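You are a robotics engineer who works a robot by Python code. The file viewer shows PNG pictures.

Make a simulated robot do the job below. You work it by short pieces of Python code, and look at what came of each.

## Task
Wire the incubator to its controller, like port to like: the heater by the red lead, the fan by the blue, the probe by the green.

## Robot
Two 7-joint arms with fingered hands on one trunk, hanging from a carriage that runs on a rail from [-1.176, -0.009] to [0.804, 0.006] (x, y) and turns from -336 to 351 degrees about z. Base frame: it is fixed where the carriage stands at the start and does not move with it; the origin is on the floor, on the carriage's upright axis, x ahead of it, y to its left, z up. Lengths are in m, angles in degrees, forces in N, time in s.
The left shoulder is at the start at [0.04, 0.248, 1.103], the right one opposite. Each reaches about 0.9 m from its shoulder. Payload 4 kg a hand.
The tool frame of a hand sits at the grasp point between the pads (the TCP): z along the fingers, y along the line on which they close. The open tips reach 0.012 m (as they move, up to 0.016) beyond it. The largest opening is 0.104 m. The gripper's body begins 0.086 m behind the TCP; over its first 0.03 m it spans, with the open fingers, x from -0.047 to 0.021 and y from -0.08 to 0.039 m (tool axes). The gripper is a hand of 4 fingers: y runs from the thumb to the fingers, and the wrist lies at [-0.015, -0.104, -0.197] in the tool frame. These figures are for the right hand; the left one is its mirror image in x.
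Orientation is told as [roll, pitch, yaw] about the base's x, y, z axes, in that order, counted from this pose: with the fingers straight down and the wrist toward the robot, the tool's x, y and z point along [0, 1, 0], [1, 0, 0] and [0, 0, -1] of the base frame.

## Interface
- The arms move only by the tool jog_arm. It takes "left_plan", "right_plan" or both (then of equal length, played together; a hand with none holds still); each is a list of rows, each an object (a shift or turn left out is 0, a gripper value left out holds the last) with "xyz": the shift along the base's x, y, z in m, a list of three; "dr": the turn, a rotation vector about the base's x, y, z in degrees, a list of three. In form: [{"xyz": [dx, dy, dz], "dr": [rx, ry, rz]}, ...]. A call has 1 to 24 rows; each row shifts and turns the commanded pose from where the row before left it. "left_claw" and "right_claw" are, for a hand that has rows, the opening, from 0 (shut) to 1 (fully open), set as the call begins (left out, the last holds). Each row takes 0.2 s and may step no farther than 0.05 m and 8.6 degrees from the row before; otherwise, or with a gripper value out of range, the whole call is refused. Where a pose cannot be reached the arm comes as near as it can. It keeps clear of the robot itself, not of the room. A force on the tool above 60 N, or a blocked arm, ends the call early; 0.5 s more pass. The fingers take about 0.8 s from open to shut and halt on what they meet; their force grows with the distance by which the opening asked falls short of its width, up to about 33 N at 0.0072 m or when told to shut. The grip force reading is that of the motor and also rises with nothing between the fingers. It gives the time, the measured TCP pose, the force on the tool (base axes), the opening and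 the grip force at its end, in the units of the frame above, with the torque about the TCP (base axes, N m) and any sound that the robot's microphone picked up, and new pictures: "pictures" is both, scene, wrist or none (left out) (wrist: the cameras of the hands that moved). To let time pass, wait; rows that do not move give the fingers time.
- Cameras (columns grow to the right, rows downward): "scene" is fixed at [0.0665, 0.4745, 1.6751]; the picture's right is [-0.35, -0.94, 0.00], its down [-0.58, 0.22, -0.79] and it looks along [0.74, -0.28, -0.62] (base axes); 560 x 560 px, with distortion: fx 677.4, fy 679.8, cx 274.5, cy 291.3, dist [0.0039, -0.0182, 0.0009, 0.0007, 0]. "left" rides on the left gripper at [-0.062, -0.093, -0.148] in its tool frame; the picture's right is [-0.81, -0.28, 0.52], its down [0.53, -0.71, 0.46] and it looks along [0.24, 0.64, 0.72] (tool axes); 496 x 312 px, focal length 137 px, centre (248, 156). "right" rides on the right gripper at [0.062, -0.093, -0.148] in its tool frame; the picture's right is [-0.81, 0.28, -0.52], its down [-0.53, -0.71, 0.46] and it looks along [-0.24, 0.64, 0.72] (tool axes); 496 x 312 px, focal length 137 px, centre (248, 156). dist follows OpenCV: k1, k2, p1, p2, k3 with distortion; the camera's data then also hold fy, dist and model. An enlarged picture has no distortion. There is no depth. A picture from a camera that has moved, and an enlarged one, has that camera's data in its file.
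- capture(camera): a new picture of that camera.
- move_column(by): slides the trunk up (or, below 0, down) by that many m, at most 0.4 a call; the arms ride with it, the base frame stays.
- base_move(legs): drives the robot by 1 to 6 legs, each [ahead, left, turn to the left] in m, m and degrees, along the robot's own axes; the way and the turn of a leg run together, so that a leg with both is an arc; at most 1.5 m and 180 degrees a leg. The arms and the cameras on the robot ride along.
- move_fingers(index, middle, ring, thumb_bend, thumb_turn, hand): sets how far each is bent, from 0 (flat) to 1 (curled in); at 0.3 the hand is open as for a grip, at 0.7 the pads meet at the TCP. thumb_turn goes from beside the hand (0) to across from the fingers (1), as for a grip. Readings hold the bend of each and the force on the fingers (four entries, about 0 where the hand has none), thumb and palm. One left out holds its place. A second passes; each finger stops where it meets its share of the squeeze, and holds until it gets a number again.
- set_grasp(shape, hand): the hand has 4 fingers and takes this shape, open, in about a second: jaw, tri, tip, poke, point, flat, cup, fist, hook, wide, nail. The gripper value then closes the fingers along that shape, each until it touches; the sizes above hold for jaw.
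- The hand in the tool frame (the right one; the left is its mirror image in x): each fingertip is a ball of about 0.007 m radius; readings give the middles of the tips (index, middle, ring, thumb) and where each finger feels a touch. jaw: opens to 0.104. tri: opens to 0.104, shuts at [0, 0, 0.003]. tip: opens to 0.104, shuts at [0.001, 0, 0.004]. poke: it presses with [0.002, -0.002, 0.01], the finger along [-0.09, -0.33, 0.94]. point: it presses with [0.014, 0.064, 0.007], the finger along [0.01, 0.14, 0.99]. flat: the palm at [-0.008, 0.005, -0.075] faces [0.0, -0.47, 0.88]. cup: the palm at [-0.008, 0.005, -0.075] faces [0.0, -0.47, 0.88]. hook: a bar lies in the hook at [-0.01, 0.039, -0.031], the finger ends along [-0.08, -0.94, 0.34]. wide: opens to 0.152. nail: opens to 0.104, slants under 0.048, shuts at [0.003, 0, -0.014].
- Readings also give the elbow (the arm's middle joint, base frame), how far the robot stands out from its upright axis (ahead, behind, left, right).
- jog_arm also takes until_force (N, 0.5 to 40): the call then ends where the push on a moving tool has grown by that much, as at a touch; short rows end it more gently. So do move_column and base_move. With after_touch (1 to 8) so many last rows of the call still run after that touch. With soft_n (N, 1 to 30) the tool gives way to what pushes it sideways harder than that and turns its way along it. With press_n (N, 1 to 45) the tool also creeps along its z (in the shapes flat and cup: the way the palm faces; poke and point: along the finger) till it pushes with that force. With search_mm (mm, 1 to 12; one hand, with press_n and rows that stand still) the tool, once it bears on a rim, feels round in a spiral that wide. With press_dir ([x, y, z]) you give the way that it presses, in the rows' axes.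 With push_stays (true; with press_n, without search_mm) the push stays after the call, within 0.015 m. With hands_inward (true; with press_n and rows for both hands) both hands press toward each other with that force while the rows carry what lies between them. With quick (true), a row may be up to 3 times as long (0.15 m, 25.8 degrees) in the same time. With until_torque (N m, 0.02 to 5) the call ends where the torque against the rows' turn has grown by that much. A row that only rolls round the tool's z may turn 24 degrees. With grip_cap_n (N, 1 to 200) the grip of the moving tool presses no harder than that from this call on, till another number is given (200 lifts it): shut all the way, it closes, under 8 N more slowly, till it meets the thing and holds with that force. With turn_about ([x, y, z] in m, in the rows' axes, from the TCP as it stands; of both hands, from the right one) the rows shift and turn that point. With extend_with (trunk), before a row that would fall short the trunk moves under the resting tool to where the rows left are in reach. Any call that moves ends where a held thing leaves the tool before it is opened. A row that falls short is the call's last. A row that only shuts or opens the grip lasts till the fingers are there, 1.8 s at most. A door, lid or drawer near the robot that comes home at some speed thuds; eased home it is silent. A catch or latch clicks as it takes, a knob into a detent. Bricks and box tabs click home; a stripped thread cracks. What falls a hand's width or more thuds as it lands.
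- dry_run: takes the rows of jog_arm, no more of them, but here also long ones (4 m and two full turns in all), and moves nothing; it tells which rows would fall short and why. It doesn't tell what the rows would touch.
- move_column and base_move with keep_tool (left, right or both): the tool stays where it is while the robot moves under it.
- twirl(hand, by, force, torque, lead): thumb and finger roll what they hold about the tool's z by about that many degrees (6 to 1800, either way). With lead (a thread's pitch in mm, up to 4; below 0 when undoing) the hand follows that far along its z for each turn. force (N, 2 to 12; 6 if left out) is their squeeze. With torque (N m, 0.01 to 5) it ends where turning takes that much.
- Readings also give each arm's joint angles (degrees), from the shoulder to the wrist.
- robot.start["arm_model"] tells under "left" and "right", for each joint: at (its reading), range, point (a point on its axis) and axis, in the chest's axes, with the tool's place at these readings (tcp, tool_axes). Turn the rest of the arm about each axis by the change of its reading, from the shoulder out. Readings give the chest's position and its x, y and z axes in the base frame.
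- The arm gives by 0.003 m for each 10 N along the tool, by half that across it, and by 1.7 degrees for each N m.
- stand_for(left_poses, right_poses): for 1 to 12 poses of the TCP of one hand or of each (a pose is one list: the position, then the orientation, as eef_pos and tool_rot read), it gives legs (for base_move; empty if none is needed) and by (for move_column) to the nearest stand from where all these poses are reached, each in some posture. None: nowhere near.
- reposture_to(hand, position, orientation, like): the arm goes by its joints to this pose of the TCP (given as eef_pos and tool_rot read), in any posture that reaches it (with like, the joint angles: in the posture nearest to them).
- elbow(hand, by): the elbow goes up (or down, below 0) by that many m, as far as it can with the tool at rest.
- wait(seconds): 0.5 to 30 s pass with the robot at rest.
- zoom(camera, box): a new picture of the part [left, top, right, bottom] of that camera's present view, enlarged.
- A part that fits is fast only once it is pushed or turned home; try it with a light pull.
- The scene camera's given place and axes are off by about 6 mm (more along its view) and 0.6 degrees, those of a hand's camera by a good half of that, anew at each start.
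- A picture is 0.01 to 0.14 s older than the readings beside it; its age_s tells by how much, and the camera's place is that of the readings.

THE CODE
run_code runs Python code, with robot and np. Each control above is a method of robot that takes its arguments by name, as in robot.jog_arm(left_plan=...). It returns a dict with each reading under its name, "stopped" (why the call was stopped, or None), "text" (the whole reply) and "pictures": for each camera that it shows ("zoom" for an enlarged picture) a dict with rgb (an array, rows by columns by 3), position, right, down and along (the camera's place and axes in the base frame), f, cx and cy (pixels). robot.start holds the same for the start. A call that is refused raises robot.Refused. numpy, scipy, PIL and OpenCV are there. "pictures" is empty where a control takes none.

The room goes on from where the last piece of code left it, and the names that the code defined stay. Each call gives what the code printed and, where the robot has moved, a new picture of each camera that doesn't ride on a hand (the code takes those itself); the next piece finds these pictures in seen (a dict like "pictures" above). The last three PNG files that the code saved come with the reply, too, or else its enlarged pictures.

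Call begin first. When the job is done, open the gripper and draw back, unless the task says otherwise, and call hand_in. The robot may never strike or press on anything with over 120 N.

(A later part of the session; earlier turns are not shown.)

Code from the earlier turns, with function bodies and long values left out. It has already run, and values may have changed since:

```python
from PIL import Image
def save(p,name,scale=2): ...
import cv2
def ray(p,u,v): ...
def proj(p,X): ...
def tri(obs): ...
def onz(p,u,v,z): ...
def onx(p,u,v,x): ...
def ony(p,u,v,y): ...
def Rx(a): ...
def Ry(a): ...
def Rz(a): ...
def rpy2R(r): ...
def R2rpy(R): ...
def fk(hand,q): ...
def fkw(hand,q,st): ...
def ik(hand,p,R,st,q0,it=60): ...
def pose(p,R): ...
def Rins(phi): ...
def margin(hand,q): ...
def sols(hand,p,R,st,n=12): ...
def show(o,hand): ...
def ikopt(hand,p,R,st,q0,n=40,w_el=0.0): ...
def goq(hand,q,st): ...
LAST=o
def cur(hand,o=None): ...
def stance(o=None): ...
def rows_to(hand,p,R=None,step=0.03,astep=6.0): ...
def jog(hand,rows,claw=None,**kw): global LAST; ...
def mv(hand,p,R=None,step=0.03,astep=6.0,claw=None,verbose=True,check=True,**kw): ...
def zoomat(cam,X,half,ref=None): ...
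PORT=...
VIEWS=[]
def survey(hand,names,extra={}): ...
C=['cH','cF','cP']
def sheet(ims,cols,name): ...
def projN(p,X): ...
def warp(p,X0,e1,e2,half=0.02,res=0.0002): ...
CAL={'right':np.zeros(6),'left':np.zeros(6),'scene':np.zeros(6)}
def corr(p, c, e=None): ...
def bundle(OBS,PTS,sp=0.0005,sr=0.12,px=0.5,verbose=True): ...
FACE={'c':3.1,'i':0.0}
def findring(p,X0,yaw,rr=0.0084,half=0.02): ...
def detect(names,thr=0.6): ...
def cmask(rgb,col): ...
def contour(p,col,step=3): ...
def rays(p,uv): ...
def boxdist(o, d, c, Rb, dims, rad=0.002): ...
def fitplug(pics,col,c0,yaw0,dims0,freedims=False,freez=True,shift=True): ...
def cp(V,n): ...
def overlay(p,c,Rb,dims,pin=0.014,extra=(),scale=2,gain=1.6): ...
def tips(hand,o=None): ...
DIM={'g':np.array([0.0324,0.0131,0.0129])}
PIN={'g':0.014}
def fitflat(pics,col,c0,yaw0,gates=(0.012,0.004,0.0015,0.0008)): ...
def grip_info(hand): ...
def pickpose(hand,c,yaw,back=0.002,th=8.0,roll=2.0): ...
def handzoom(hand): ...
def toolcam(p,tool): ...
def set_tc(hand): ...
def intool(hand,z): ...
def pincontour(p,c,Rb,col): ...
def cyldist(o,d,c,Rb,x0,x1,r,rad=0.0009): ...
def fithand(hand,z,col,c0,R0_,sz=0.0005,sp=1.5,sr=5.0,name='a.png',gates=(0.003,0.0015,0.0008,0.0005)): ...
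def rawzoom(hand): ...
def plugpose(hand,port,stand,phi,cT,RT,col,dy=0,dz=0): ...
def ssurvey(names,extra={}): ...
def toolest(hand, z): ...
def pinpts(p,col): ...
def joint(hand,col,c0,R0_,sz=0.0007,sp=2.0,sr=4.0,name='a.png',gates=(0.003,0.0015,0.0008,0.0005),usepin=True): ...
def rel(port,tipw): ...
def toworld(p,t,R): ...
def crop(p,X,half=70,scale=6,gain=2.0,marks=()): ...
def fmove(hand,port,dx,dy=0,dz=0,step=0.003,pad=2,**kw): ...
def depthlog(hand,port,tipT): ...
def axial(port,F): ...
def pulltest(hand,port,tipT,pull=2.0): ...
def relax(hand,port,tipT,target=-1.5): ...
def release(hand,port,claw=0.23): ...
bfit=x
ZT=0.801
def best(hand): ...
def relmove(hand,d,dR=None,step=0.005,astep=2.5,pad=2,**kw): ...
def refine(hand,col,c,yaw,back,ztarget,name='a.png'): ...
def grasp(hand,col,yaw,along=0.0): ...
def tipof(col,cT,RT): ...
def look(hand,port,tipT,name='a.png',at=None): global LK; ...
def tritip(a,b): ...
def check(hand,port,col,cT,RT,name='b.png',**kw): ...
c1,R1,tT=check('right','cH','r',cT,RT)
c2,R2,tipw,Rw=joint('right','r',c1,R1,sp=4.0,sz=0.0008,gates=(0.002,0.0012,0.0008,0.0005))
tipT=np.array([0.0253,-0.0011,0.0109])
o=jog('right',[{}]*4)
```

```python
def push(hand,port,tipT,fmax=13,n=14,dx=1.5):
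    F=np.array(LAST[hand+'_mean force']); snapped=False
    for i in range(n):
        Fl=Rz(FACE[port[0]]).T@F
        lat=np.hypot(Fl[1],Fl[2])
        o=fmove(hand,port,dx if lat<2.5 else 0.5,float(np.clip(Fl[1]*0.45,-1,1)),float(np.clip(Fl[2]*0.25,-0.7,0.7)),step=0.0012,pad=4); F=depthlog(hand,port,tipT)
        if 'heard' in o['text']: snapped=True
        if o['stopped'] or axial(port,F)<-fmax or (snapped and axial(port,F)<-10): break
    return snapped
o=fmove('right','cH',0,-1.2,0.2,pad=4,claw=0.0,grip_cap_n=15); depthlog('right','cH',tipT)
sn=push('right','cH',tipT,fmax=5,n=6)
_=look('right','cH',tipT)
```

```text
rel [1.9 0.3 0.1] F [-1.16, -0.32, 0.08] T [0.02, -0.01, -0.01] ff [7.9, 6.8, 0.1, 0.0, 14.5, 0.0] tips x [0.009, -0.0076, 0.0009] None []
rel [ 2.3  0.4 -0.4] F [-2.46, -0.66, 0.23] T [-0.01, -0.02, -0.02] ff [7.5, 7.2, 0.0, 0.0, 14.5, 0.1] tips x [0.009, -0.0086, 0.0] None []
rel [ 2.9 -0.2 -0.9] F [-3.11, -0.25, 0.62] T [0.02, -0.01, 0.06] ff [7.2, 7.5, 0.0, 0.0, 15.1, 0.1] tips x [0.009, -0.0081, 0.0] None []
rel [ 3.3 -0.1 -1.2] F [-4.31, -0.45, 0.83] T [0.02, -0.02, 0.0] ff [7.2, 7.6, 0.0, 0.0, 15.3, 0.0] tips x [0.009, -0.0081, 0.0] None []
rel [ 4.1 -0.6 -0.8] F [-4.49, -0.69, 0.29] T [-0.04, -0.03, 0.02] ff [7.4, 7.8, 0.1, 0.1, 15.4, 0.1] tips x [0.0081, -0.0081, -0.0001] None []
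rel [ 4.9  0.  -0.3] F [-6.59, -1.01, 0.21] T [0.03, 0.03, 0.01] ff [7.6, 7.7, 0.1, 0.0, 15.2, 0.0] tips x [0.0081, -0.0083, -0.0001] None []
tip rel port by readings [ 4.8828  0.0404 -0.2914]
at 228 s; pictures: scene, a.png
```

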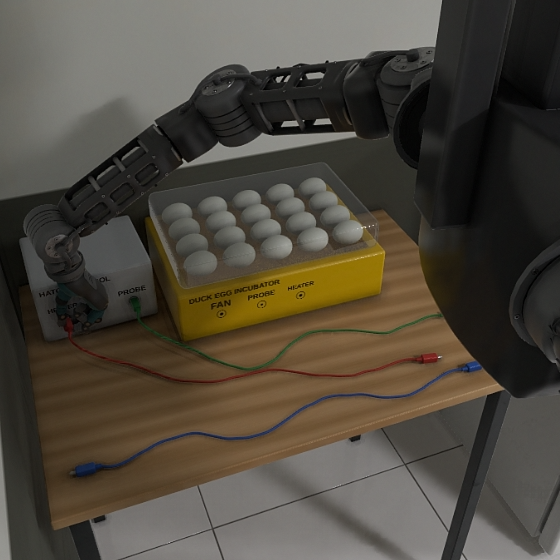

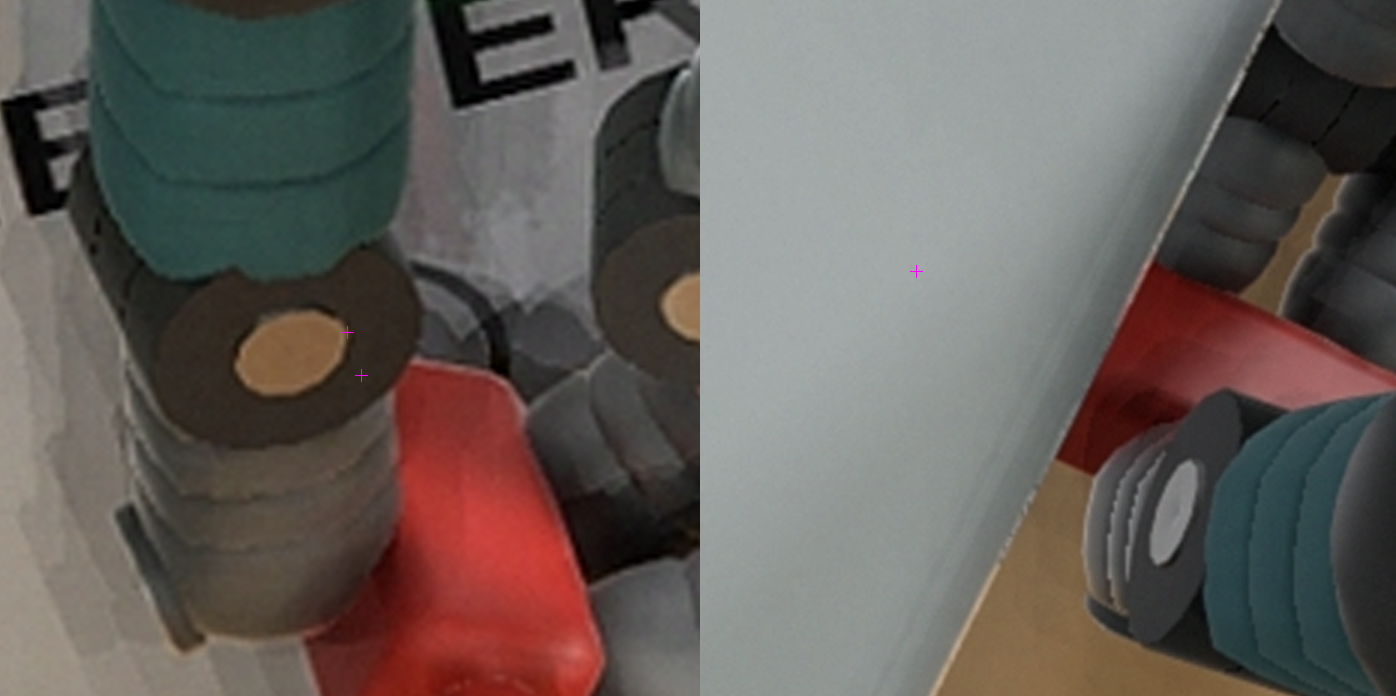

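```python
sn=push('right','cH',tipT,fmax=15,n=12); print(sn)
_=look('right','cH',tipT)
```

```text
rel [ 4.7  0.  -0.8] F [-7.0, -0.99, 0.78] T [-0.01, -0.02, 0.01] ff [7.3, 7.8, 0.1, 0.0, 15.4, 0.0] tips x [0.0081, -0.0083, -0.0001] None []
rel [ 5.9 -0.6 -1. ] F [-9.28, -1.34, 0.7] T [0.02, -0.01, 0.03] ff [7.7, 7.5, 0.1, 0.0, 15.5, 0.0] tips x [0.0092, -0.0083, -0.0001] None []
rel [ 6.3 -0.9 -1.2] F [-10.37, -0.59, 0.88] T [-0.01, 0.04, 0.02] ff [7.2, 7.5, 0.0, 0.1, 15.7, 0.0] tips x [0.0092, -0.0083, -0.0001] None []
rel [ 9.5 -0.8  0.1] F [-9.07, -0.21, 1.27] T [0.02, 0.01, 0.07] ff [6.7, 7.1, 0.0, 0.0, 14.9, 0.0] tips x [0.0092, -0.0083, 0.0013] None ['heard: snap']
rel [10.2 -0.7 -0.1] F [-9.5, -0.45, 0.87] T [0.01, 0.07, 0.03] ff [7.1, 7.1, 0.0, 0.1, 14.8, 0.0] tips x [0.0086, -0.0083, 0.0013] None []
rel [10.3 -0.3 -0.5] F [-10.62, -0.25, 0.92] T [0.01, 0.03, 0.04] ff [7.2, 7.1, 0.0, 0.0, 14.9, 0.1] tips x [0.0086, -0.0083, 0.0013] None []
True
tip rel port by readings [10.3287 -0.2818 -0.4829]
at 236 s; pictures: scene, a.png
```

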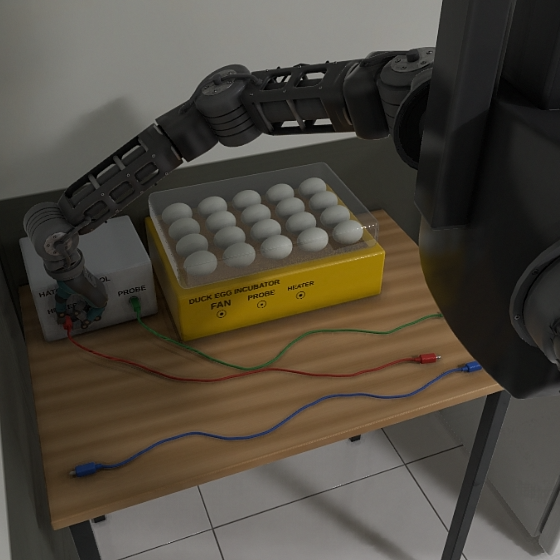

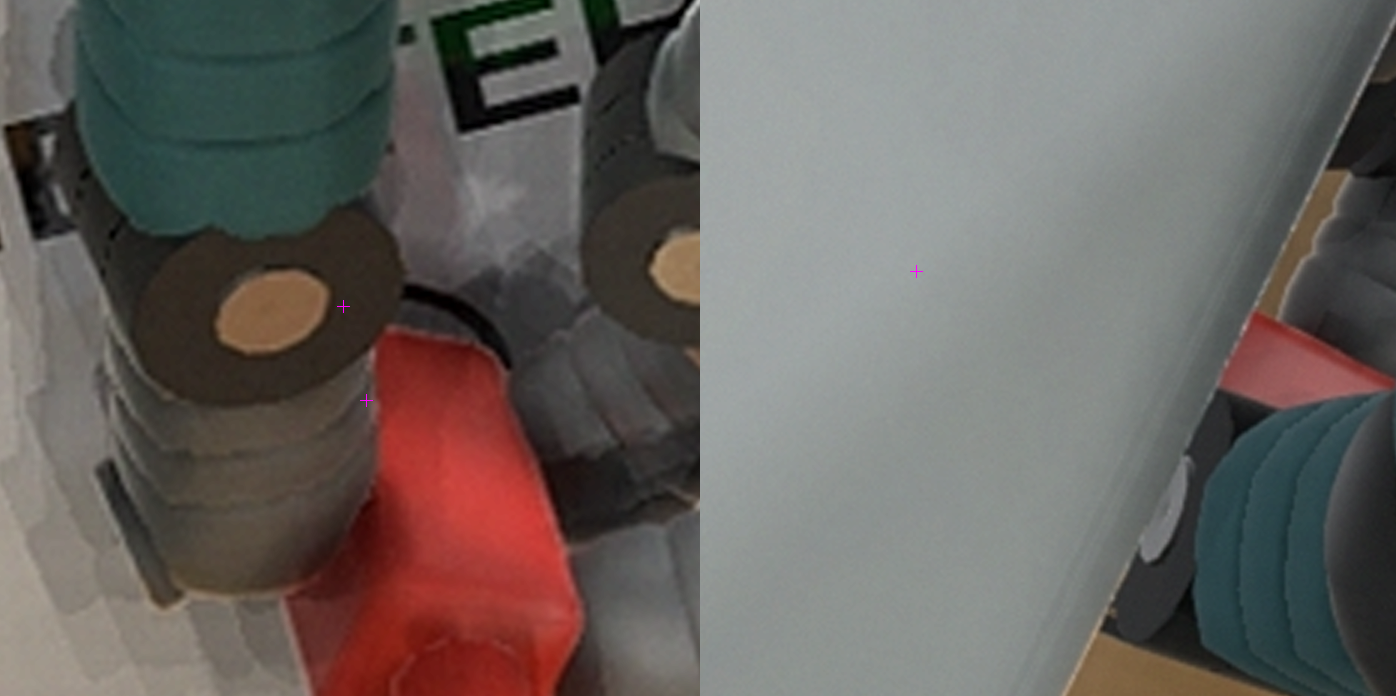

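```python
def finish(hand,port,tipT,pull=1.5):
    F=np.array(LAST[hand+'_mean force'])
    for i in range(14):
        Fl=Rz(FACE[port[0]]).T@F
        if Fl[0]>pull: break
        o=fmove(hand,port,-3 if Fl[0]<-4 else -1.2,float(np.clip(Fl[1]*0.3,-1,1)),float(np.clip(Fl[2]*0.2,-1,1)),step=0.0015,pad=4); F=depthlog(hand,port,tipT)
    print('-- press again')
    for i in range(6):
        Fl=Rz(FACE[port[0]]).T@F
        o=fmove(hand,port,2.5,float(np.clip(Fl[1]*0.3,-1,1)),float(np.clip(Fl[2]*0.2,-1,1)),step=0.00125,pad=4); F=depthlog(hand,port,tipT)
        if axial(port,F)<-6.5: break
    print('-- relax'); relax(hand,port,tipT)
finish('right','cH',tipT)
o=release('right','cH')
def seat(hand,port,names,name='a.png'):
    V=survey(hand,names); im,_=crop(cp(V,port),PORT[port]-[0.012,0,0],half=120,scale=3,marks=[PORT[port]],gain=1.5)
    Image.fromarray(im).save(name); return V
if not o['stopped']:
    p,R=cur('right'); o=mv('right',p+[-0.05,-0.02,0.02],step=0.012); o=mv('right',[0.99,0.47,0.90],Rins(25),step=0.015); V=seat('right','cH',C)
```

```text
rel [10.   0.2 -0.1] F [-6.88, 0.72, -0.88] T [0.02, 0.01, 0.03] ff [7.9, 6.6, 0.1, 0.0, 14.9, 0.0] tips x [0.0086, -0.0098, 0.0013] None []
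rel [10.2 -0.3  0.1] F [-3.84, 1.37, -1.13] T [-0.02, 0.03, 0.0] ff [8.5, 6.0, 0.1, 0.1, 15.0, 0.0] tips x [0.0086, -0.0104, 0.0013] None []
rel [10.2 -0.3 -0. ] F [-2.94, 0.92, -0.83] T [0.0, 0.01, -0.03] ff [8.4, 5.9, 0.0, 0.1, 14.7, 0.1] tips x [0.0093, -0.0104, 0.0013] None []
rel [10.  -0.7  0.1] F [-1.96, 0.74, -1.53] T [-0.03, 0.04, 0.0] ff [8.3, 5.4, 0.0, 0.1, 13.8, 0.0] tips x [0.0089, -0.0097, 0.0013] None []
rel [ 9.9 -0.5  0.6] F [0.37, 0.07, -0.2] T [0.04, -0.01, 0.01] ff [8.5, 5.6, 0.0, 0.0, 13.6, 0.1] tips x [0.0089, -0.0097, 0.0013] None []
rel [ 9.7 -0.1  0.5] F [2.03, -0.47, -0.33] T [0.0, -0.01, 0.0] ff [8.5, 5.8, 0.1, 0.0, 13.8, 0.0] tips x [0.0089, -0.0092, 0.0013] None []
-- press again
rel [10.3 -0.2  0.3] F [-0.35, 0.32, -0.15] T [-0.02, 0.03, -0.03] ff [8.5, 5.8, 0.1, 0.0, 14.6, 0.1] tips x [0.007, -0.0092, -0.0002] None []
rel [10.9 -0.4 -0.2] F [-3.42, -0.67, 0.93] T [0.03, 0.02, -0.03] ff [9.0, 5.9, 0.0, 0.0, 14.7, 0.0] tips x [0.007, -0.0092, -0.0012] None []
rel [10.3 -0.2 -0.7] F [-6.28, -2.28, 1.64] T [-0.01, 0.04, -0.07] ff [10.0, 5.9, 0.0, 0.1, 15.2, 0.0] tips x [0.009, -0.0092, -0.0012] None []
rel [11.3  0.4 -0. ] F [-7.98, -2.1, 2.11] T [0.01, 0.06, -0.01] ff [9.4, 5.5, 0.0, 0.0, 14.7, 0.0] tips x [0.009, -0.0092, -0.0012] None []
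-- relax
rel [10.9 -0.1 -0.1] F [-5.45, -0.87, 1.16] T [0.01, 0.06, -0.04] ff [9.2, 5.4, 0.0, 0.0, 14.9, 0.0] tips x [0.009, -0.0092, -0.0004] None []
rel [ 9.9 -0.8  0.1] F [-2.38, 0.83, -1.23] T [0.01, 0.05, -0.01] ff [9.0, 5.3, 0.0, 0.1, 14.1, 0.0] tips x [0.009, -0.0092, -0.0004] None []
t 255.8 stop: None | pos [1.089, 0.5005, 0.8566] rot [8.5, 29.8, -87.1] F [-0.6, -0.9, 0.0] w 0.0222 g 0.1
   q [69.9, 47.0, -98.2, 64.4, -99.3, 71.6, 12.3] elbow [1.0592, 0.1775, 1.2363] chest [0.5508, 0.0045, 1.321] out [0.626, 0.167, 0.326, 0.534]
  ff [0.0, 0.0, 0.0, 0.1, 0.0, 0.0] tips [[0.0093, 0.019, 0.0041], [-0.0087, 0.0189, 0.0041], [0.0002, -0.0217, 0.0044]] touch None
t 257.8 stop: None | pos [1.0864, 0.4855, 0.8835] rot [8.5, 29.9, -87.1] F [0.1, 0.1, -0.6] w 0.0222 g 0.1
   q [72.1, 52.0, -97.9, 72.8, -100.2, 74.2, 15.2] elbow [1.0737, 0.1603, 1.2454] chest [0.5509, 0.0045, 1.321] out [0.612, 0.167, 0.326, 0.554]
t 259.2 stop: None | pos [1.0345, 0.4674, 0.9047] rot [8.5, 29.8, -87.1] F [0.0, -0.6, -1.1] w 0.0222 g 0.0
   q [73.6, 55.2, -97.9, 86.0, -102.5, 77.4, 25.0] elbow [1.087, 0.1472, 1.2582] chest [0.5508, 0.0045, 1.321] out [0.585, 0.167, 0.326, 0.568]
t 260.5 stop: None | pos [0.9896, 0.47, 0.8968] rot [14.9, 25.0, -90.3] F [0.2, 0.0, 0.6] w 0.0222 g 0.2
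   q [73.5, 46.1, -99.0, 83.4, -103.7, 85.2, 38.0] elbow [1.0546, 0.1874, 1.2473] chest [0.5509, 0.0046, 1.321] out [0.603, 0.167, 0.326, 0.534]
at 260 s; pictures: scene, a.png
```

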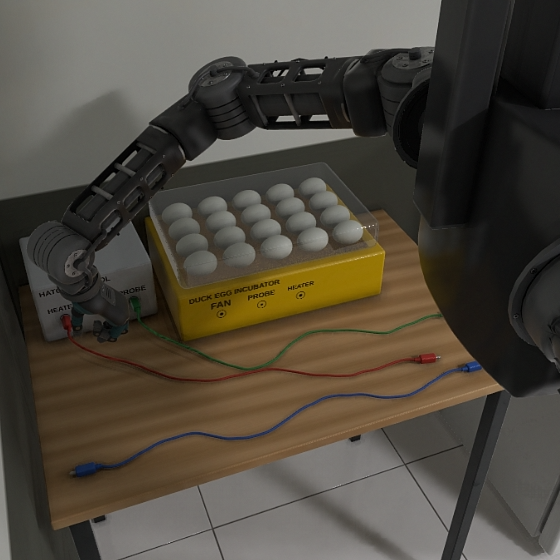

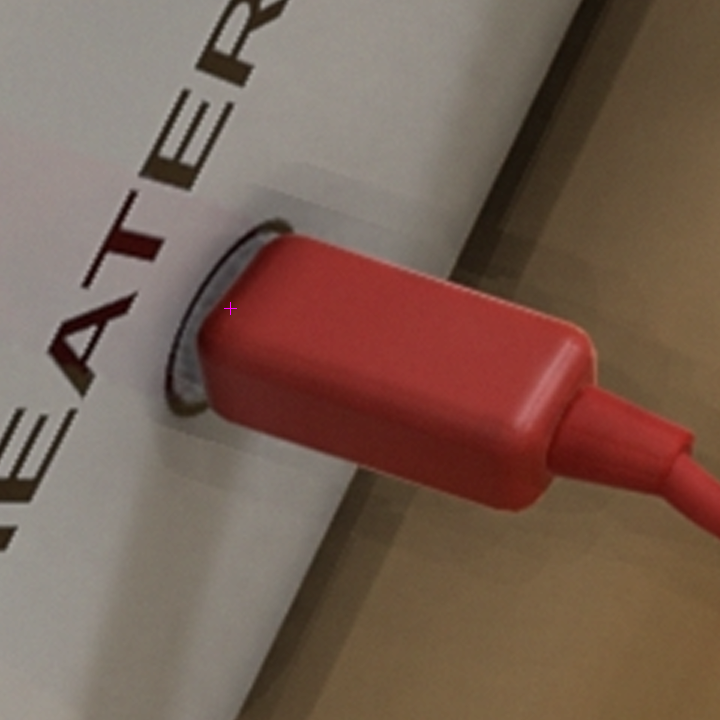

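```python
cr_=lambda k: corr(VIEWS[k]['ref'],CAL['right'])
print(tri([(cr_(2),238,28.5),(cr_(9),159,85),(cr_(0),232,8),(cr_(10),717-496,326-312)]))
Image.fromarray(np.vstack([np.hstack([cv2.resize(VIEWS[k]['ref']['rgb'][:120,130:290],None,fx=4,fy=4) for k in kk]) for kk in ((2,9),(0,10))])).save('a.png')
pp,Rk=pickpose('right',bfit[:3],np.degrees(bfit[3]),back=0.0)
o=mv('right',[0.88,0.44,0.90],Rz(-40)@Rk,claw=0.28)
o=mv('right',[0.79,0.47,0.87],Rk)
ps=corr(zoomat('scene',PORT['cF'],47),CAL['scene']); X,sc,r_,im=findring(ps,PORT['cF'],3.1); print(rel('cF',X),sc)
ps=corr(zoomat('scene',cur('right')[0]+[-0.05,0.03,0.1],100),CAL['scene']); save(ps,'b.png',1)
```

```text
(array([1.0967, 0.5284, 1.0027]), [0.0144, 0.0038, 0.0239, 0.0096])
t 262.8 stop: None | pos [0.8793, 0.439, 0.9011] rot [7.9, -2.2, -41.3] F [0.2, 0.8, 0.3] w 0.0263 g 0.0
   q [78.1, 29.0, -110.0, 85.8, -105.2, 103.3, 4.3] elbow [0.989, 0.2565, 1.2539] chest [0.5507, 0.0045, 1.3211] out [0.599, 0.167, 0.326, 0.459]
t 264.6 stop: None | pos [0.7902, 0.4706, 0.87] rot [8.1, -1.9, -1.3] F [0.0, 0.0, 0.4] w 0.0263 g 0.0
   q [79.1, 18.8, -118.3, 90.1, -122.2, 93.4, -14.7] elbow [0.9387, 0.2858, 1.2494] chest [0.5508, 0.0044, 1.3211] out [0.537, 0.167, 0.326, 0.405]
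[-0.      0.0803  0.1858] 0.8080384135246277
at 265 s; pictures: scene, a.png, b.png
```

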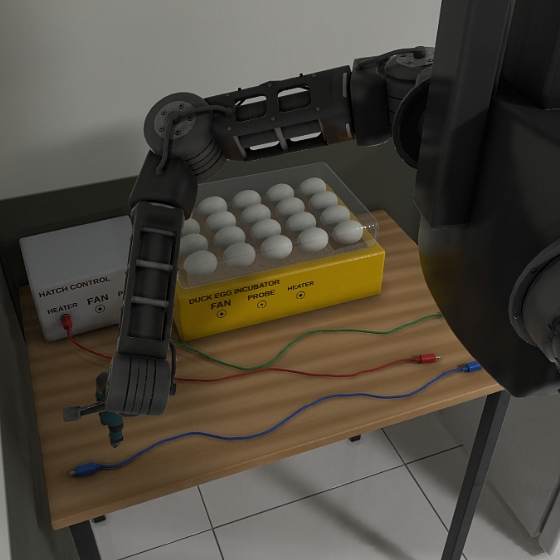

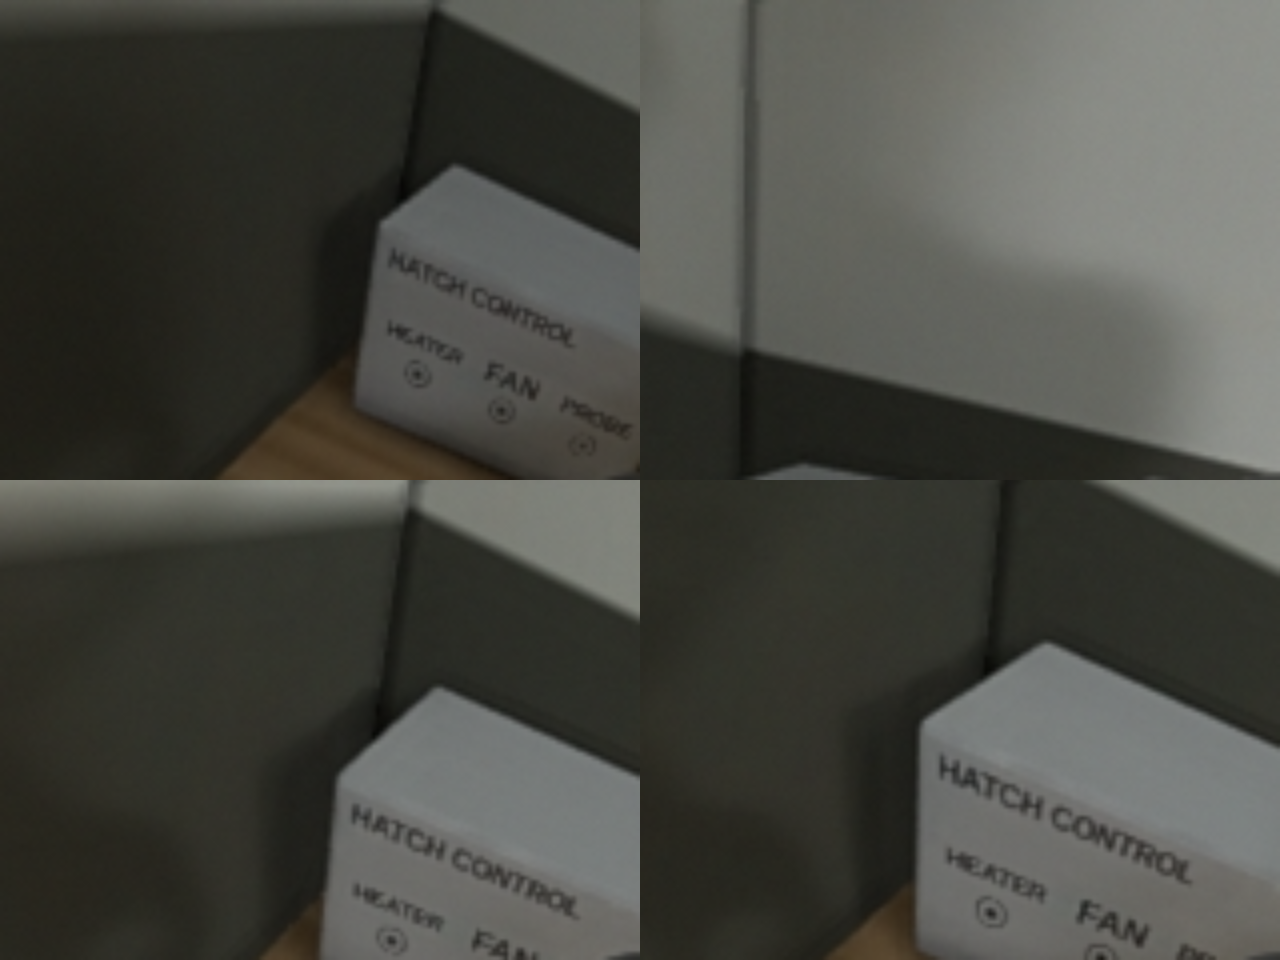

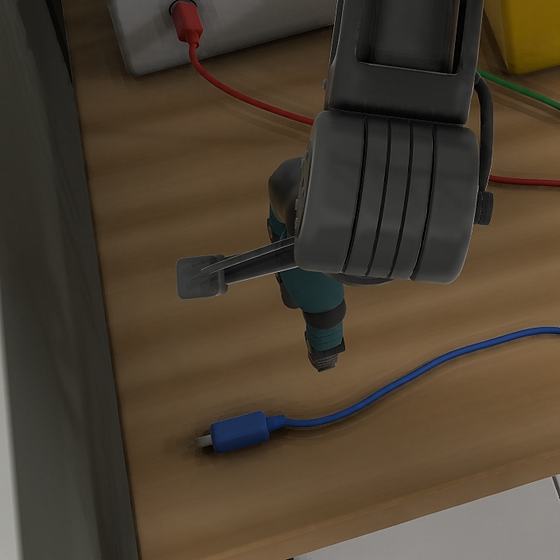

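```python
W=tri([(cr_(2),239,2.5),(cr_(9),156.7,87.5),(cr_(0),232.5,7)]); print(W)
campos=np.r_[pp[:2],0.813]+Rk@np.array([0.062,-0.093,-0.148]); print('camera at pick',campos)
if W[0][1]-campos[1]>0.028:
    cb,yb=bfit[:3].copy(),np.degrees(bfit[3])
    o=mv('right',[pp[0],pp[1],0.832],Rk,step=0.008,until_force=4); o=jog('right',[{}]*2)
    cb,yb,Rk=refine('right','b',cb,yb,0.0,0.820)
    def touchdown(hand,col,c,yaw):
        o=jog(hand,[{"xyz":[0,0,-0.001]}]*12,until_force=2.0); show(o,hand); grip_info(hand)
        t,R,z_,pf=best(hand); print(t,pf)
        t=np.r_[t[:2],ZT+0.0120]; pw=toworld(intool(hand,z_),t,R); c_,y_=fitflat([pw],col,c,yaw,gates=(0.003,0.0012,0.0008)); print('plug in tool',R.T@(c_-t))
        Image.fromarray(overlay(pw,c_,Rz(y_),DIM[col],pin=PIN[col])).save('a.png')
    touchdown('right','b',cb,yb)
```

```text
(array([1.312 , 0.6081, 1.0013]), [0.0007, 0.0008, 0.0005])
camera at pick [0.6831 0.564  0.9648]
t 267.7 stop: None | pos [0.7813, 0.5194, 0.8302] rot [7.8, -2.2, -1.6] F [0.4, 0.8, 0.5] w 0.0263 g 0.0
   q [74.1, 10.2, -118.2, 71.1, -122.2, 88.0, -21.8] elbow [0.8941, 0.2947, 1.2201] chest [0.5508, 0.0045, 1.3211] out [0.584, 0.167, 0.326, 0.36]
fit [0.7796 0.5198] 88.5 n 55 rms mm 0.2
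correction mm [ -0.1326   0.7538 -10.4176]
t 271.9 stop: stopped in row 11 (right hand): the force on the tool changed by as much as was asked; the commanded pose now lies on the row's line, as far along as the tool got | pos [0.7816, 0.5216, 0.8126] rot [8.0, -1.7, -1.5] F [-0.4, -0.2, 0.4] w 0.0306 g 0.1
   q [72.2, 9.1, -118.6, 68.0, -122.8, 86.0, -22.1] elbow [0.8872, 0.29, 1.2076] chest [0.5508, 0.0045, 1.3211] out [0.586, 0.167, 0.326, 0.355]
  ff [0.0, 0.0, 0.0, 0.1, 0.1, 0.0] tips [[0.0093, 0.0221, 0.0036], [-0.0091, 0.0218, 0.0032], [-0.0003, -0.0217, 0.0032]] touch None
[0.7814 0.5208 0.8132] [0.781  0.5203 0.8129]
fit [0.7801 0.5202] 88.6 n 66 rms mm 0.2
plug in tool [-0.0013 -0.0014  0.0053]
at 272 s; pictures: scene, a.png
```

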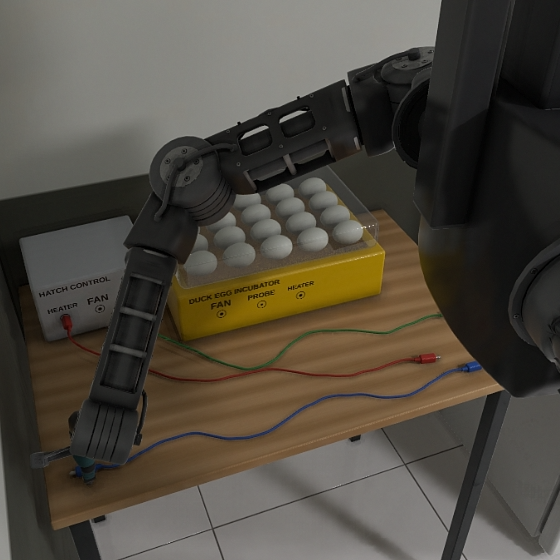

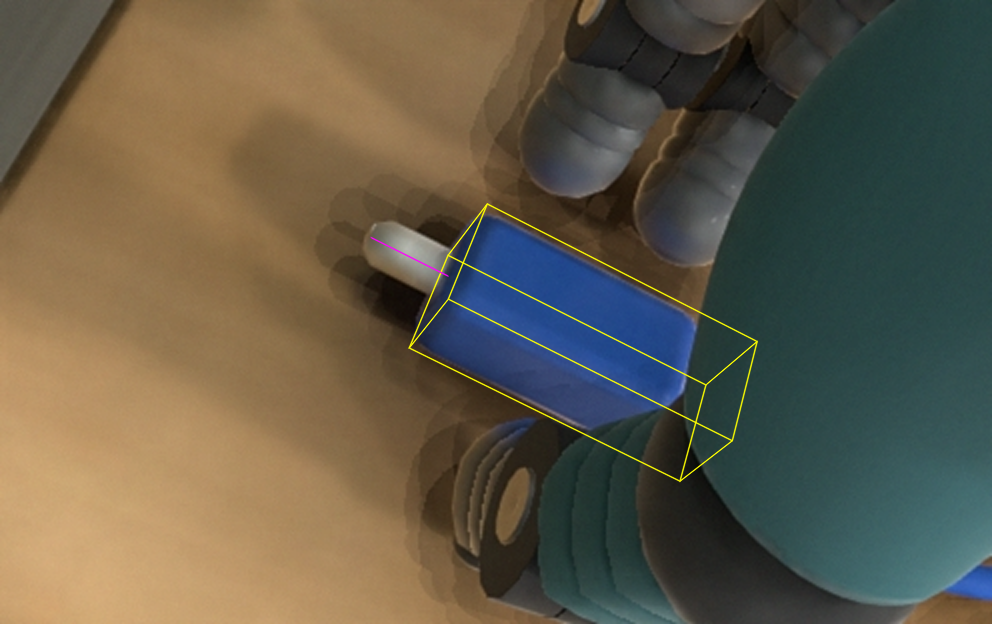

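```python
ok=grasp('right','b',yb,-0.001)
if ok:
    RT0=Rk.T@Rz(yb); cT,RT=fithand('right',rawzoom('right'),'b',np.array([-0.0005,-0.0015,0.006]),RT0,sp=0.5,name='c.png')
    tipT=tipof('b',cT,RT)
    p,R=plugpose('right','cF',0.03,13,cT,RT,'b'); print(p,R2rpy(R),'wrist',p+R@[-0.015,-0.104,-0.197])
    o=mv('right',[0.84,0.44,0.868],Rz(-20)@Rk,step=0.006,astep=2.5); grip_info('right')
    o=mv('right',[0.96,0.43,0.868],R,step=0.006,astep=2.5); grip_info('right')
    o=mv('right',p,R,step=0.005); o=jog('right',[{}]*2); grip_info('right')
    _=look('right','cF',tipT)
```

```text
t 274.6 stop: None | pos [0.7814, 0.5201, 0.8125] rot [8.0, -1.7, -1.5] F [0.2, 0.4, 0.8] w 0.0096 g 6.7
   q [72.3, 9.2, -118.6, 68.3, -122.8, 86.0, -21.9] elbow [0.8863, 0.2934, 1.2093] chest [0.5508, 0.0045, 1.3211] out [0.585, 0.167, 0.326, 0.355]
  ff [3.5, 3.3, 0.0, 0.0, 6.6, 0.0] tips [[0.0084, 0.0096, 0.0045], [-0.0093, 0.0086, 0.004], [0.0002, -0.0145, 0.0024]] touch [[0.0092, 0.0046, 0.0041], [-0.0083, 0.005, 0.0042], None, [0.0003, -0.0085, 0.0031]]
None [0.7809, 0.5195, 0.8182] 0.0096
  ff [3.5, 3.3, 0.0, 0.0, 6.5, 0.0] tips [[0.0084, 0.0096, 0.0045], [-0.0093, 0.0086, 0.004], [0.0002, -0.0145, 0.0024]] touch [[0.0089, 0.0045, 0.0038], [-0.0097, 0.0051, 0.0041], None, [0.0002, -0.0085, 0.002]]
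None [0.7808, 0.5197, 0.8219] 0.0073
  ff [4.5, 4.8, 0.1, 0.0, 9.4, 0.2] tips [[0.0087, 0.01, 0.0044], [-0.0093, 0.0086, 0.004], [-0.0005, -0.0142, 0.0035]] touch [[0.0084, 0.005, 0.0041], [-0.0091, 0.0052, 0.0036], None, [-0.0004, -0.0092, 0.0034]]
t 281.8 stop: None | pos [0.7803, 0.5201, 0.8574] rot [8.0, -1.7, -1.5] F [0.0, -0.1, -0.1] w 0.0073 g 10.2
   q [76.9, 12.1, -117.1, 75.6, -121.1, 90.1, -21.4] elbow [0.9065, 0.2953, 1.2346] chest [0.5508, 0.0046, 1.3211] out [0.584, 0.167, 0.326, 0.37]
  ff [4.6, 4.8, 0.1, 0.0, 9.5, 0.0] tips [[0.0087, 0.01, 0.0044], [-0.0093, 0.0086, 0.004], [-0.0005, -0.0142, 0.0035]] touch [[0.0085, 0.0048, 0.0045], [-0.0096, 0.0045, 0.0042], None, [0.0003, -0.0087, 0.0031]]
in hand: d mm [-0.1419  0.0085 -0.0144] deg [0.738  0.0567 0.0464] n 70 20 | c [-0.0006 -0.0015  0.006 ] axis [ 0.9901 -0.0008  0.1401] tip [ 0.0264 -0.0015  0.0098]
[1.0501 0.4371 0.8551] [  8.046   10.262  -86.9495] wrist [1.0041 0.5027 1.0635]
t 285.7 stop: None | pos [0.8406, 0.4395, 0.8679] rot [8.0, -1.8, -21.8] F [0.0, 0.5, -0.6] w 0.0073 g 10.4
   q [76.9, 24.8, -115.0, 89.6, -115.1, 98.1, -3.3] elbow [0.9695, 0.2681, 1.2393] chest [0.5509, 0.0045, 1.3211] out [0.56, 0.167, 0.326, 0.438]
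  ff [4.5, 4.7, 0.1, 0.0, 9.4, 0.0] tips [[0.0087, 0.01, 0.0044], [-0.0093, 0.0086, 0.004], [-0.0005, -0.0142, 0.0035]] touch [[0.0083, 0.0051, 0.0038], [-0.009, 0.0057, 0.004], None, [-0.0002, -0.0085, 0.0031]]
t 291.7 stop: None | pos [0.9596, 0.4288, 0.8679] rot [8.2, 9.9, -86.7] F [0.1, -0.2, 0.5] w 0.0081 g 10.1
   q [70.6, 41.2, -99.7, 77.2, -94.9, 92.8, 27.6] elbow [1.0381, 0.2023, 1.2271] chest [0.5521, 0.0043, 1.3212] out [0.615, 0.167, 0.326, 0.513]
  ff [4.8, 5.1, 0.1, 0.1, 10.0, 0.0] tips [[0.0092, 0.0104, 0.0048], [-0.0093, 0.0086, 0.004], [-0.0005, -0.0142, 0.0035]] touch [[0.0087, 0.006, 0.0046], [-0.008, 0.0047, 0.0038], None, [0.0001, -0.0075, 0.003]]
t 295.7 stop: None | pos [1.0496, 0.4372, 0.8541] rot [7.7, 10.0, -87.2] F [0.2, -0.7, -0.4] w 0.0092 g 10.3
   q [69.5, 43.1, -99.5, 64.6, -95.6, 90.3, 13.6] elbow [1.044, 0.1965, 1.2293] chest [0.552, 0.0044, 1.3212] out [0.639, 0.167, 0.326, 0.517]
  ff [4.6, 5.4, 0.1, 0.0, 9.8, 0.1] tips [[0.0093, 0.0095, 0.004], [-0.0093, 0.0086, 0.004], [-0.0005, -0.0142, 0.0035]] touch [[0.0088, 0.0059, 0.0047], [-0.0091, 0.0053, 0.004], None, [-0.0002, -0.0093, 0.0029]]
tip rel port by readings [-30.6685  -0.1107  -1.3608]
at 296 s; pictures: scene, b.png, c.png, a.png
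```

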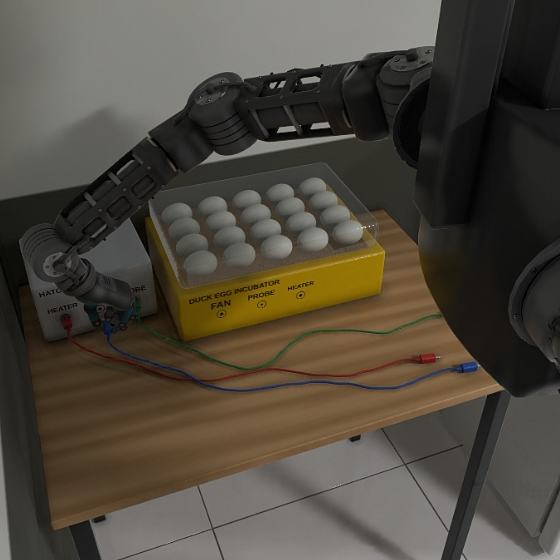

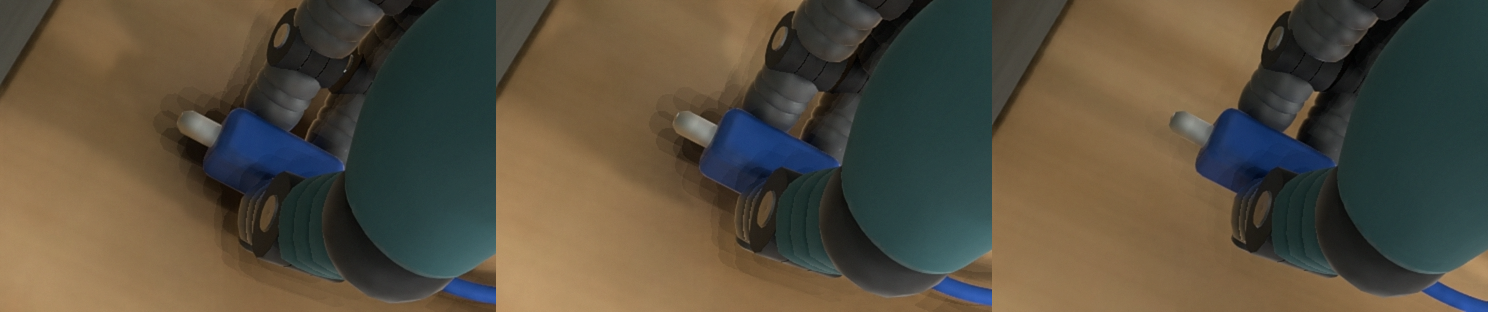

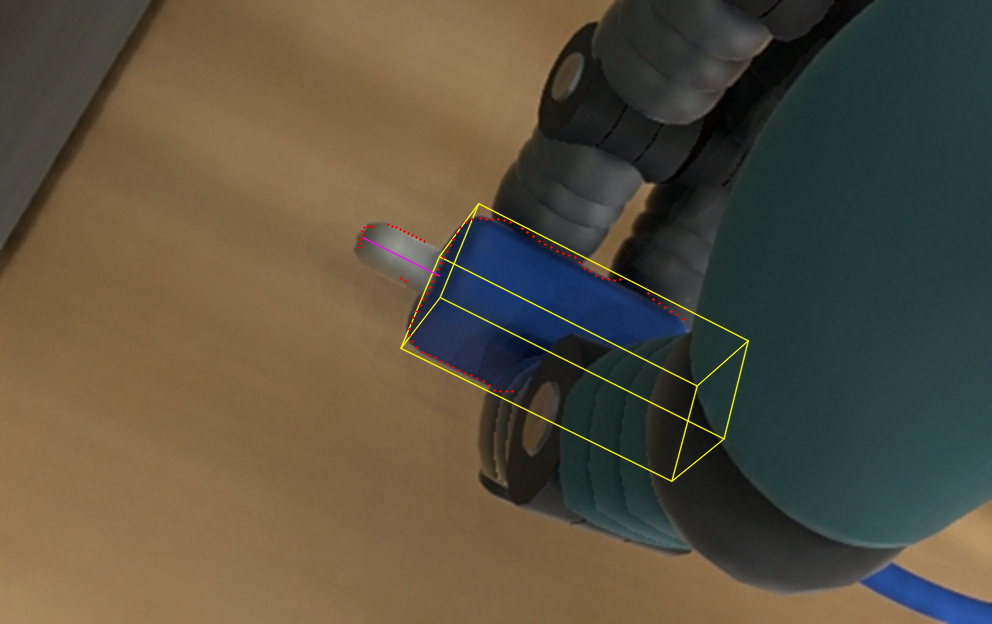

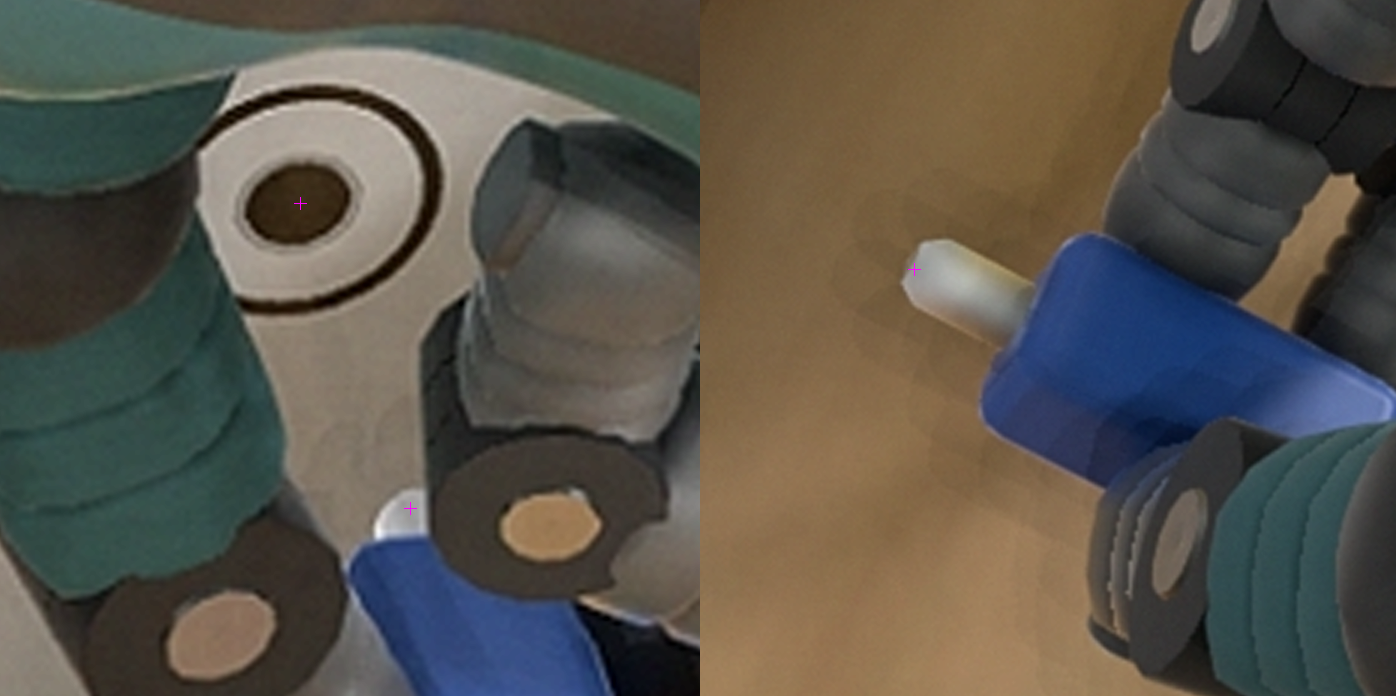

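```python
o=fmove('right','cF',25.5,0.1,1.2,pad=4); depthlog('right','cF',tipT)
_=look('right','cF',tipT)
save(zoomat('scene',PORT['cF']+[-0.03,-0.02,0],47),'b.png',1.5)
```

```text
rel [-5.2 -0.1  0.5] F [-0.01, -0.13, -0.3] T [-0.01, -0.02, 0.05] ff [4.0, 5.8, 0.0, 0.0, 9.7, 0.0] tips x [0.0093, -0.0093, -0.0012] None []
tip rel port by readings [-5.1533 -0.121   0.483 ]
at 299 s; pictures: scene, a.png, b.png
```

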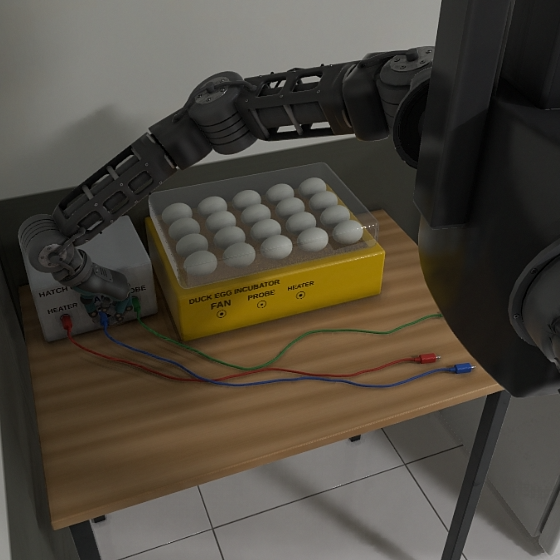

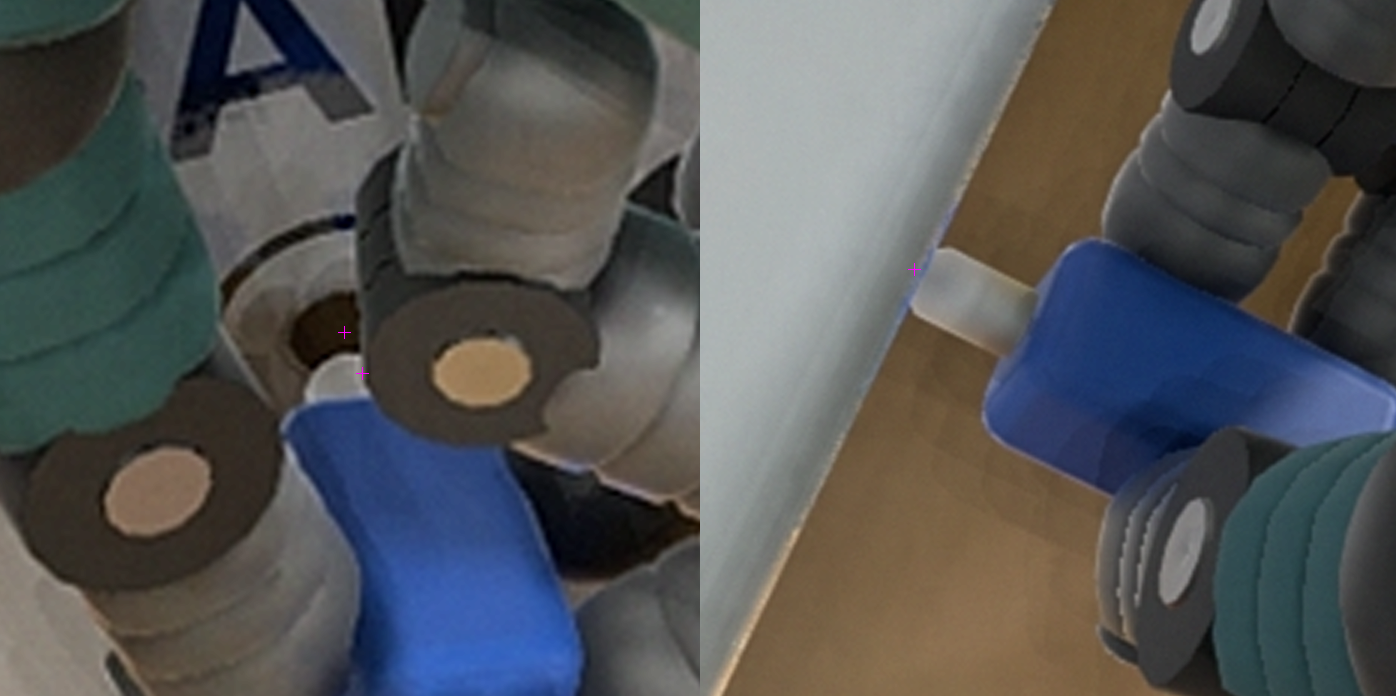

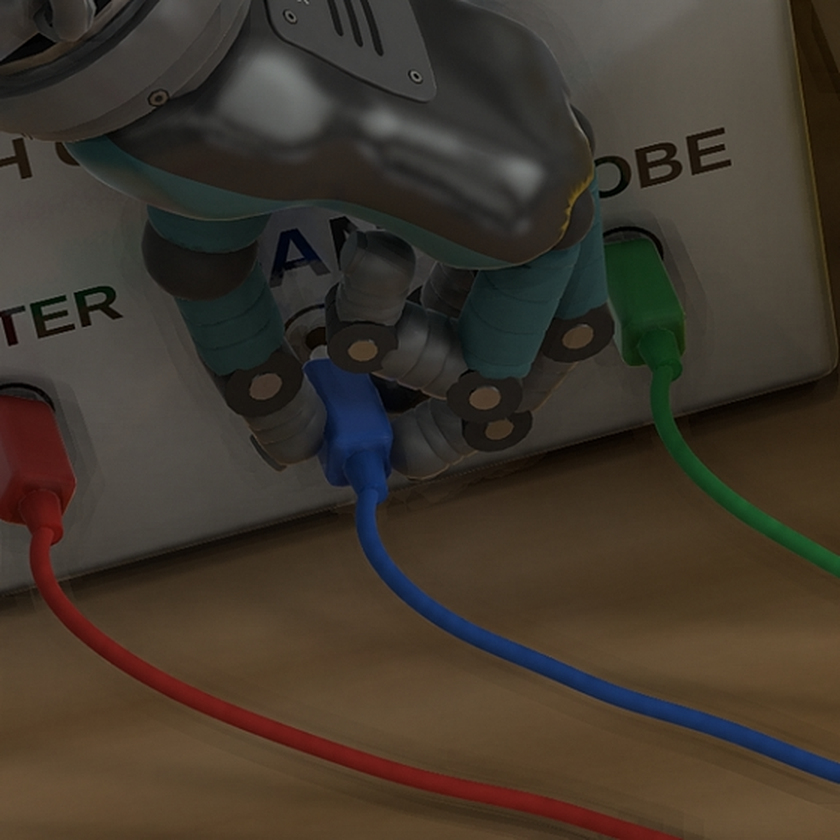

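```python
tipT=tipT+[0,-0.0009,0]
o=fmove('right','cF',0,-1.0,-0.2,pad=1)
o=fmove('right','cF',10,step=0.001,pad=0,until_force=2.5); show(o,'right')
o=jog('right',[{}]*4,claw=0.0,grip_cap_n=15); depthlog('right','cF',tipT)
sn=push('right','cF',tipT,fmax=5,n=6)
t,R,z_,pf=best('right'); dep=rel('cF',(2*t+pf)/3+R@tipT)[0]
if dep>3: sn=push('right','cF',tipT,fmax=15,n=12); print(sn)
_=look('right','cF',tipT)
```

```text
t 301.8 stop: stopped in row 9 (right hand): the force on the tool changed by as much as was asked; the commanded pose now lies on the row's line, as far along as the tool got | pos [1.0821, 0.4384, 0.855] rot [7.7, 10.1, -87.2] F [-1.2, 0.3, 0.5] w 0.0082 g 10.0
   q [69.6, 43.4, -99.3, 59.9, -95.8, 90.0, 8.5] elbow [1.0477, 0.1939, 1.2278] chest [0.5518, 0.0044, 1.3212] out [0.645, 0.167, 0.326, 0.519]
rel [2.  0.2 0.2] F [-0.77, -0.42, 0.87] T [-0.03, -0.04, -0.02] ff [7.2, 7.3, 0.1, 0.0, 14.2, 0.0] tips x [0.0096, -0.0093, -0.0015] None []
rel [ 2.1  0.2 -0.5] F [-1.79, -0.36, 0.21] T [-0.03, -0.04, 0.0] ff [7.5, 7.3, 0.1, 0.1, 14.4, 0.0] tips x [0.0088, -0.0093, -0.0015] None []
rel [ 3.2  0.3 -0.9] F [-3.91, -0.78, 1.0] T [0.02, -0.01, 0.01] ff [7.6, 7.5, 0.0, 0.1, 14.6, 0.1] tips x [0.0088, -0.0093, -0.0015] None []
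rel [ 4.3 -0.  -0.7] F [-4.51, -0.72, 0.4] T [0.0, -0.02, 0.02] ff [7.1, 7.9, 0.0, 0.1, 14.8, 0.1] tips x [0.0079, -0.0093, -0.0015] None []
rel [ 4.7 -0.1 -0.9] F [-6.33, -1.36, 0.87] T [-0.03, 0.03, 0.0] ff [7.4, 8.8, 0.0, 0.0, 15.8, 0.1] tips x [0.0075, -0.0081, -0.0007] None []
rel [ 5.6 -0.6  0.1] F [-7.75, -0.77, 0.49] T [0.01, -0.03, 0.01] ff [7.0, 8.6, 0.1, 0.0, 15.4, 0.0] tips x [0.0079, -0.0081, -0.0012] None []
rel [ 6.3 -0.1  0.4] F [-9.34, -0.96, 0.95] T [-0.01, 0.0, 0.02] ff [7.2, 8.4, 0.1, 0.1, 15.5, 0.0] tips x [0.0079, -0.0077, -0.0012] None []
rel [ 8.1 -1.2  1.2] F [-8.45, -0.8, -0.24] T [0.03, 0.03, 0.0] ff [6.9, 8.2, 0.0, 0.1, 15.5, 0.1] tips x [0.0079, -0.0077, 0.0007] None []
rel [ 9.7 -0.6  1.4] F [-8.07, -0.62, 0.0] T [0.06, 0.07, 0.02] ff [7.2, 8.2, 0.0, 0.0, 15.4, 0.1] tips x [0.0079, -0.0077, 0.0007] None ['heard: snap']
rel [10.   0.3  0.6] F [-8.7, -0.46, -0.06] T [-0.02, -0.04, 0.02] ff [7.5, 7.7, 0.1, 0.0, 15.2, 0.0] tips x [0.0079, -0.0077, 0.0007] None []
rel [10.5  0.2  0.6] F [-11.53, -0.44, 0.51] T [0.02, 0.05, -0.02] ff [7.6, 7.4, 0.1, 0.0, 15.2, 0.1] tips x [0.0079, -0.0079, 0.0007] None []
True
tip rel port by readings [10.5345  0.1626  0.5757]
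at 316 s; pictures: scene, a.png
```

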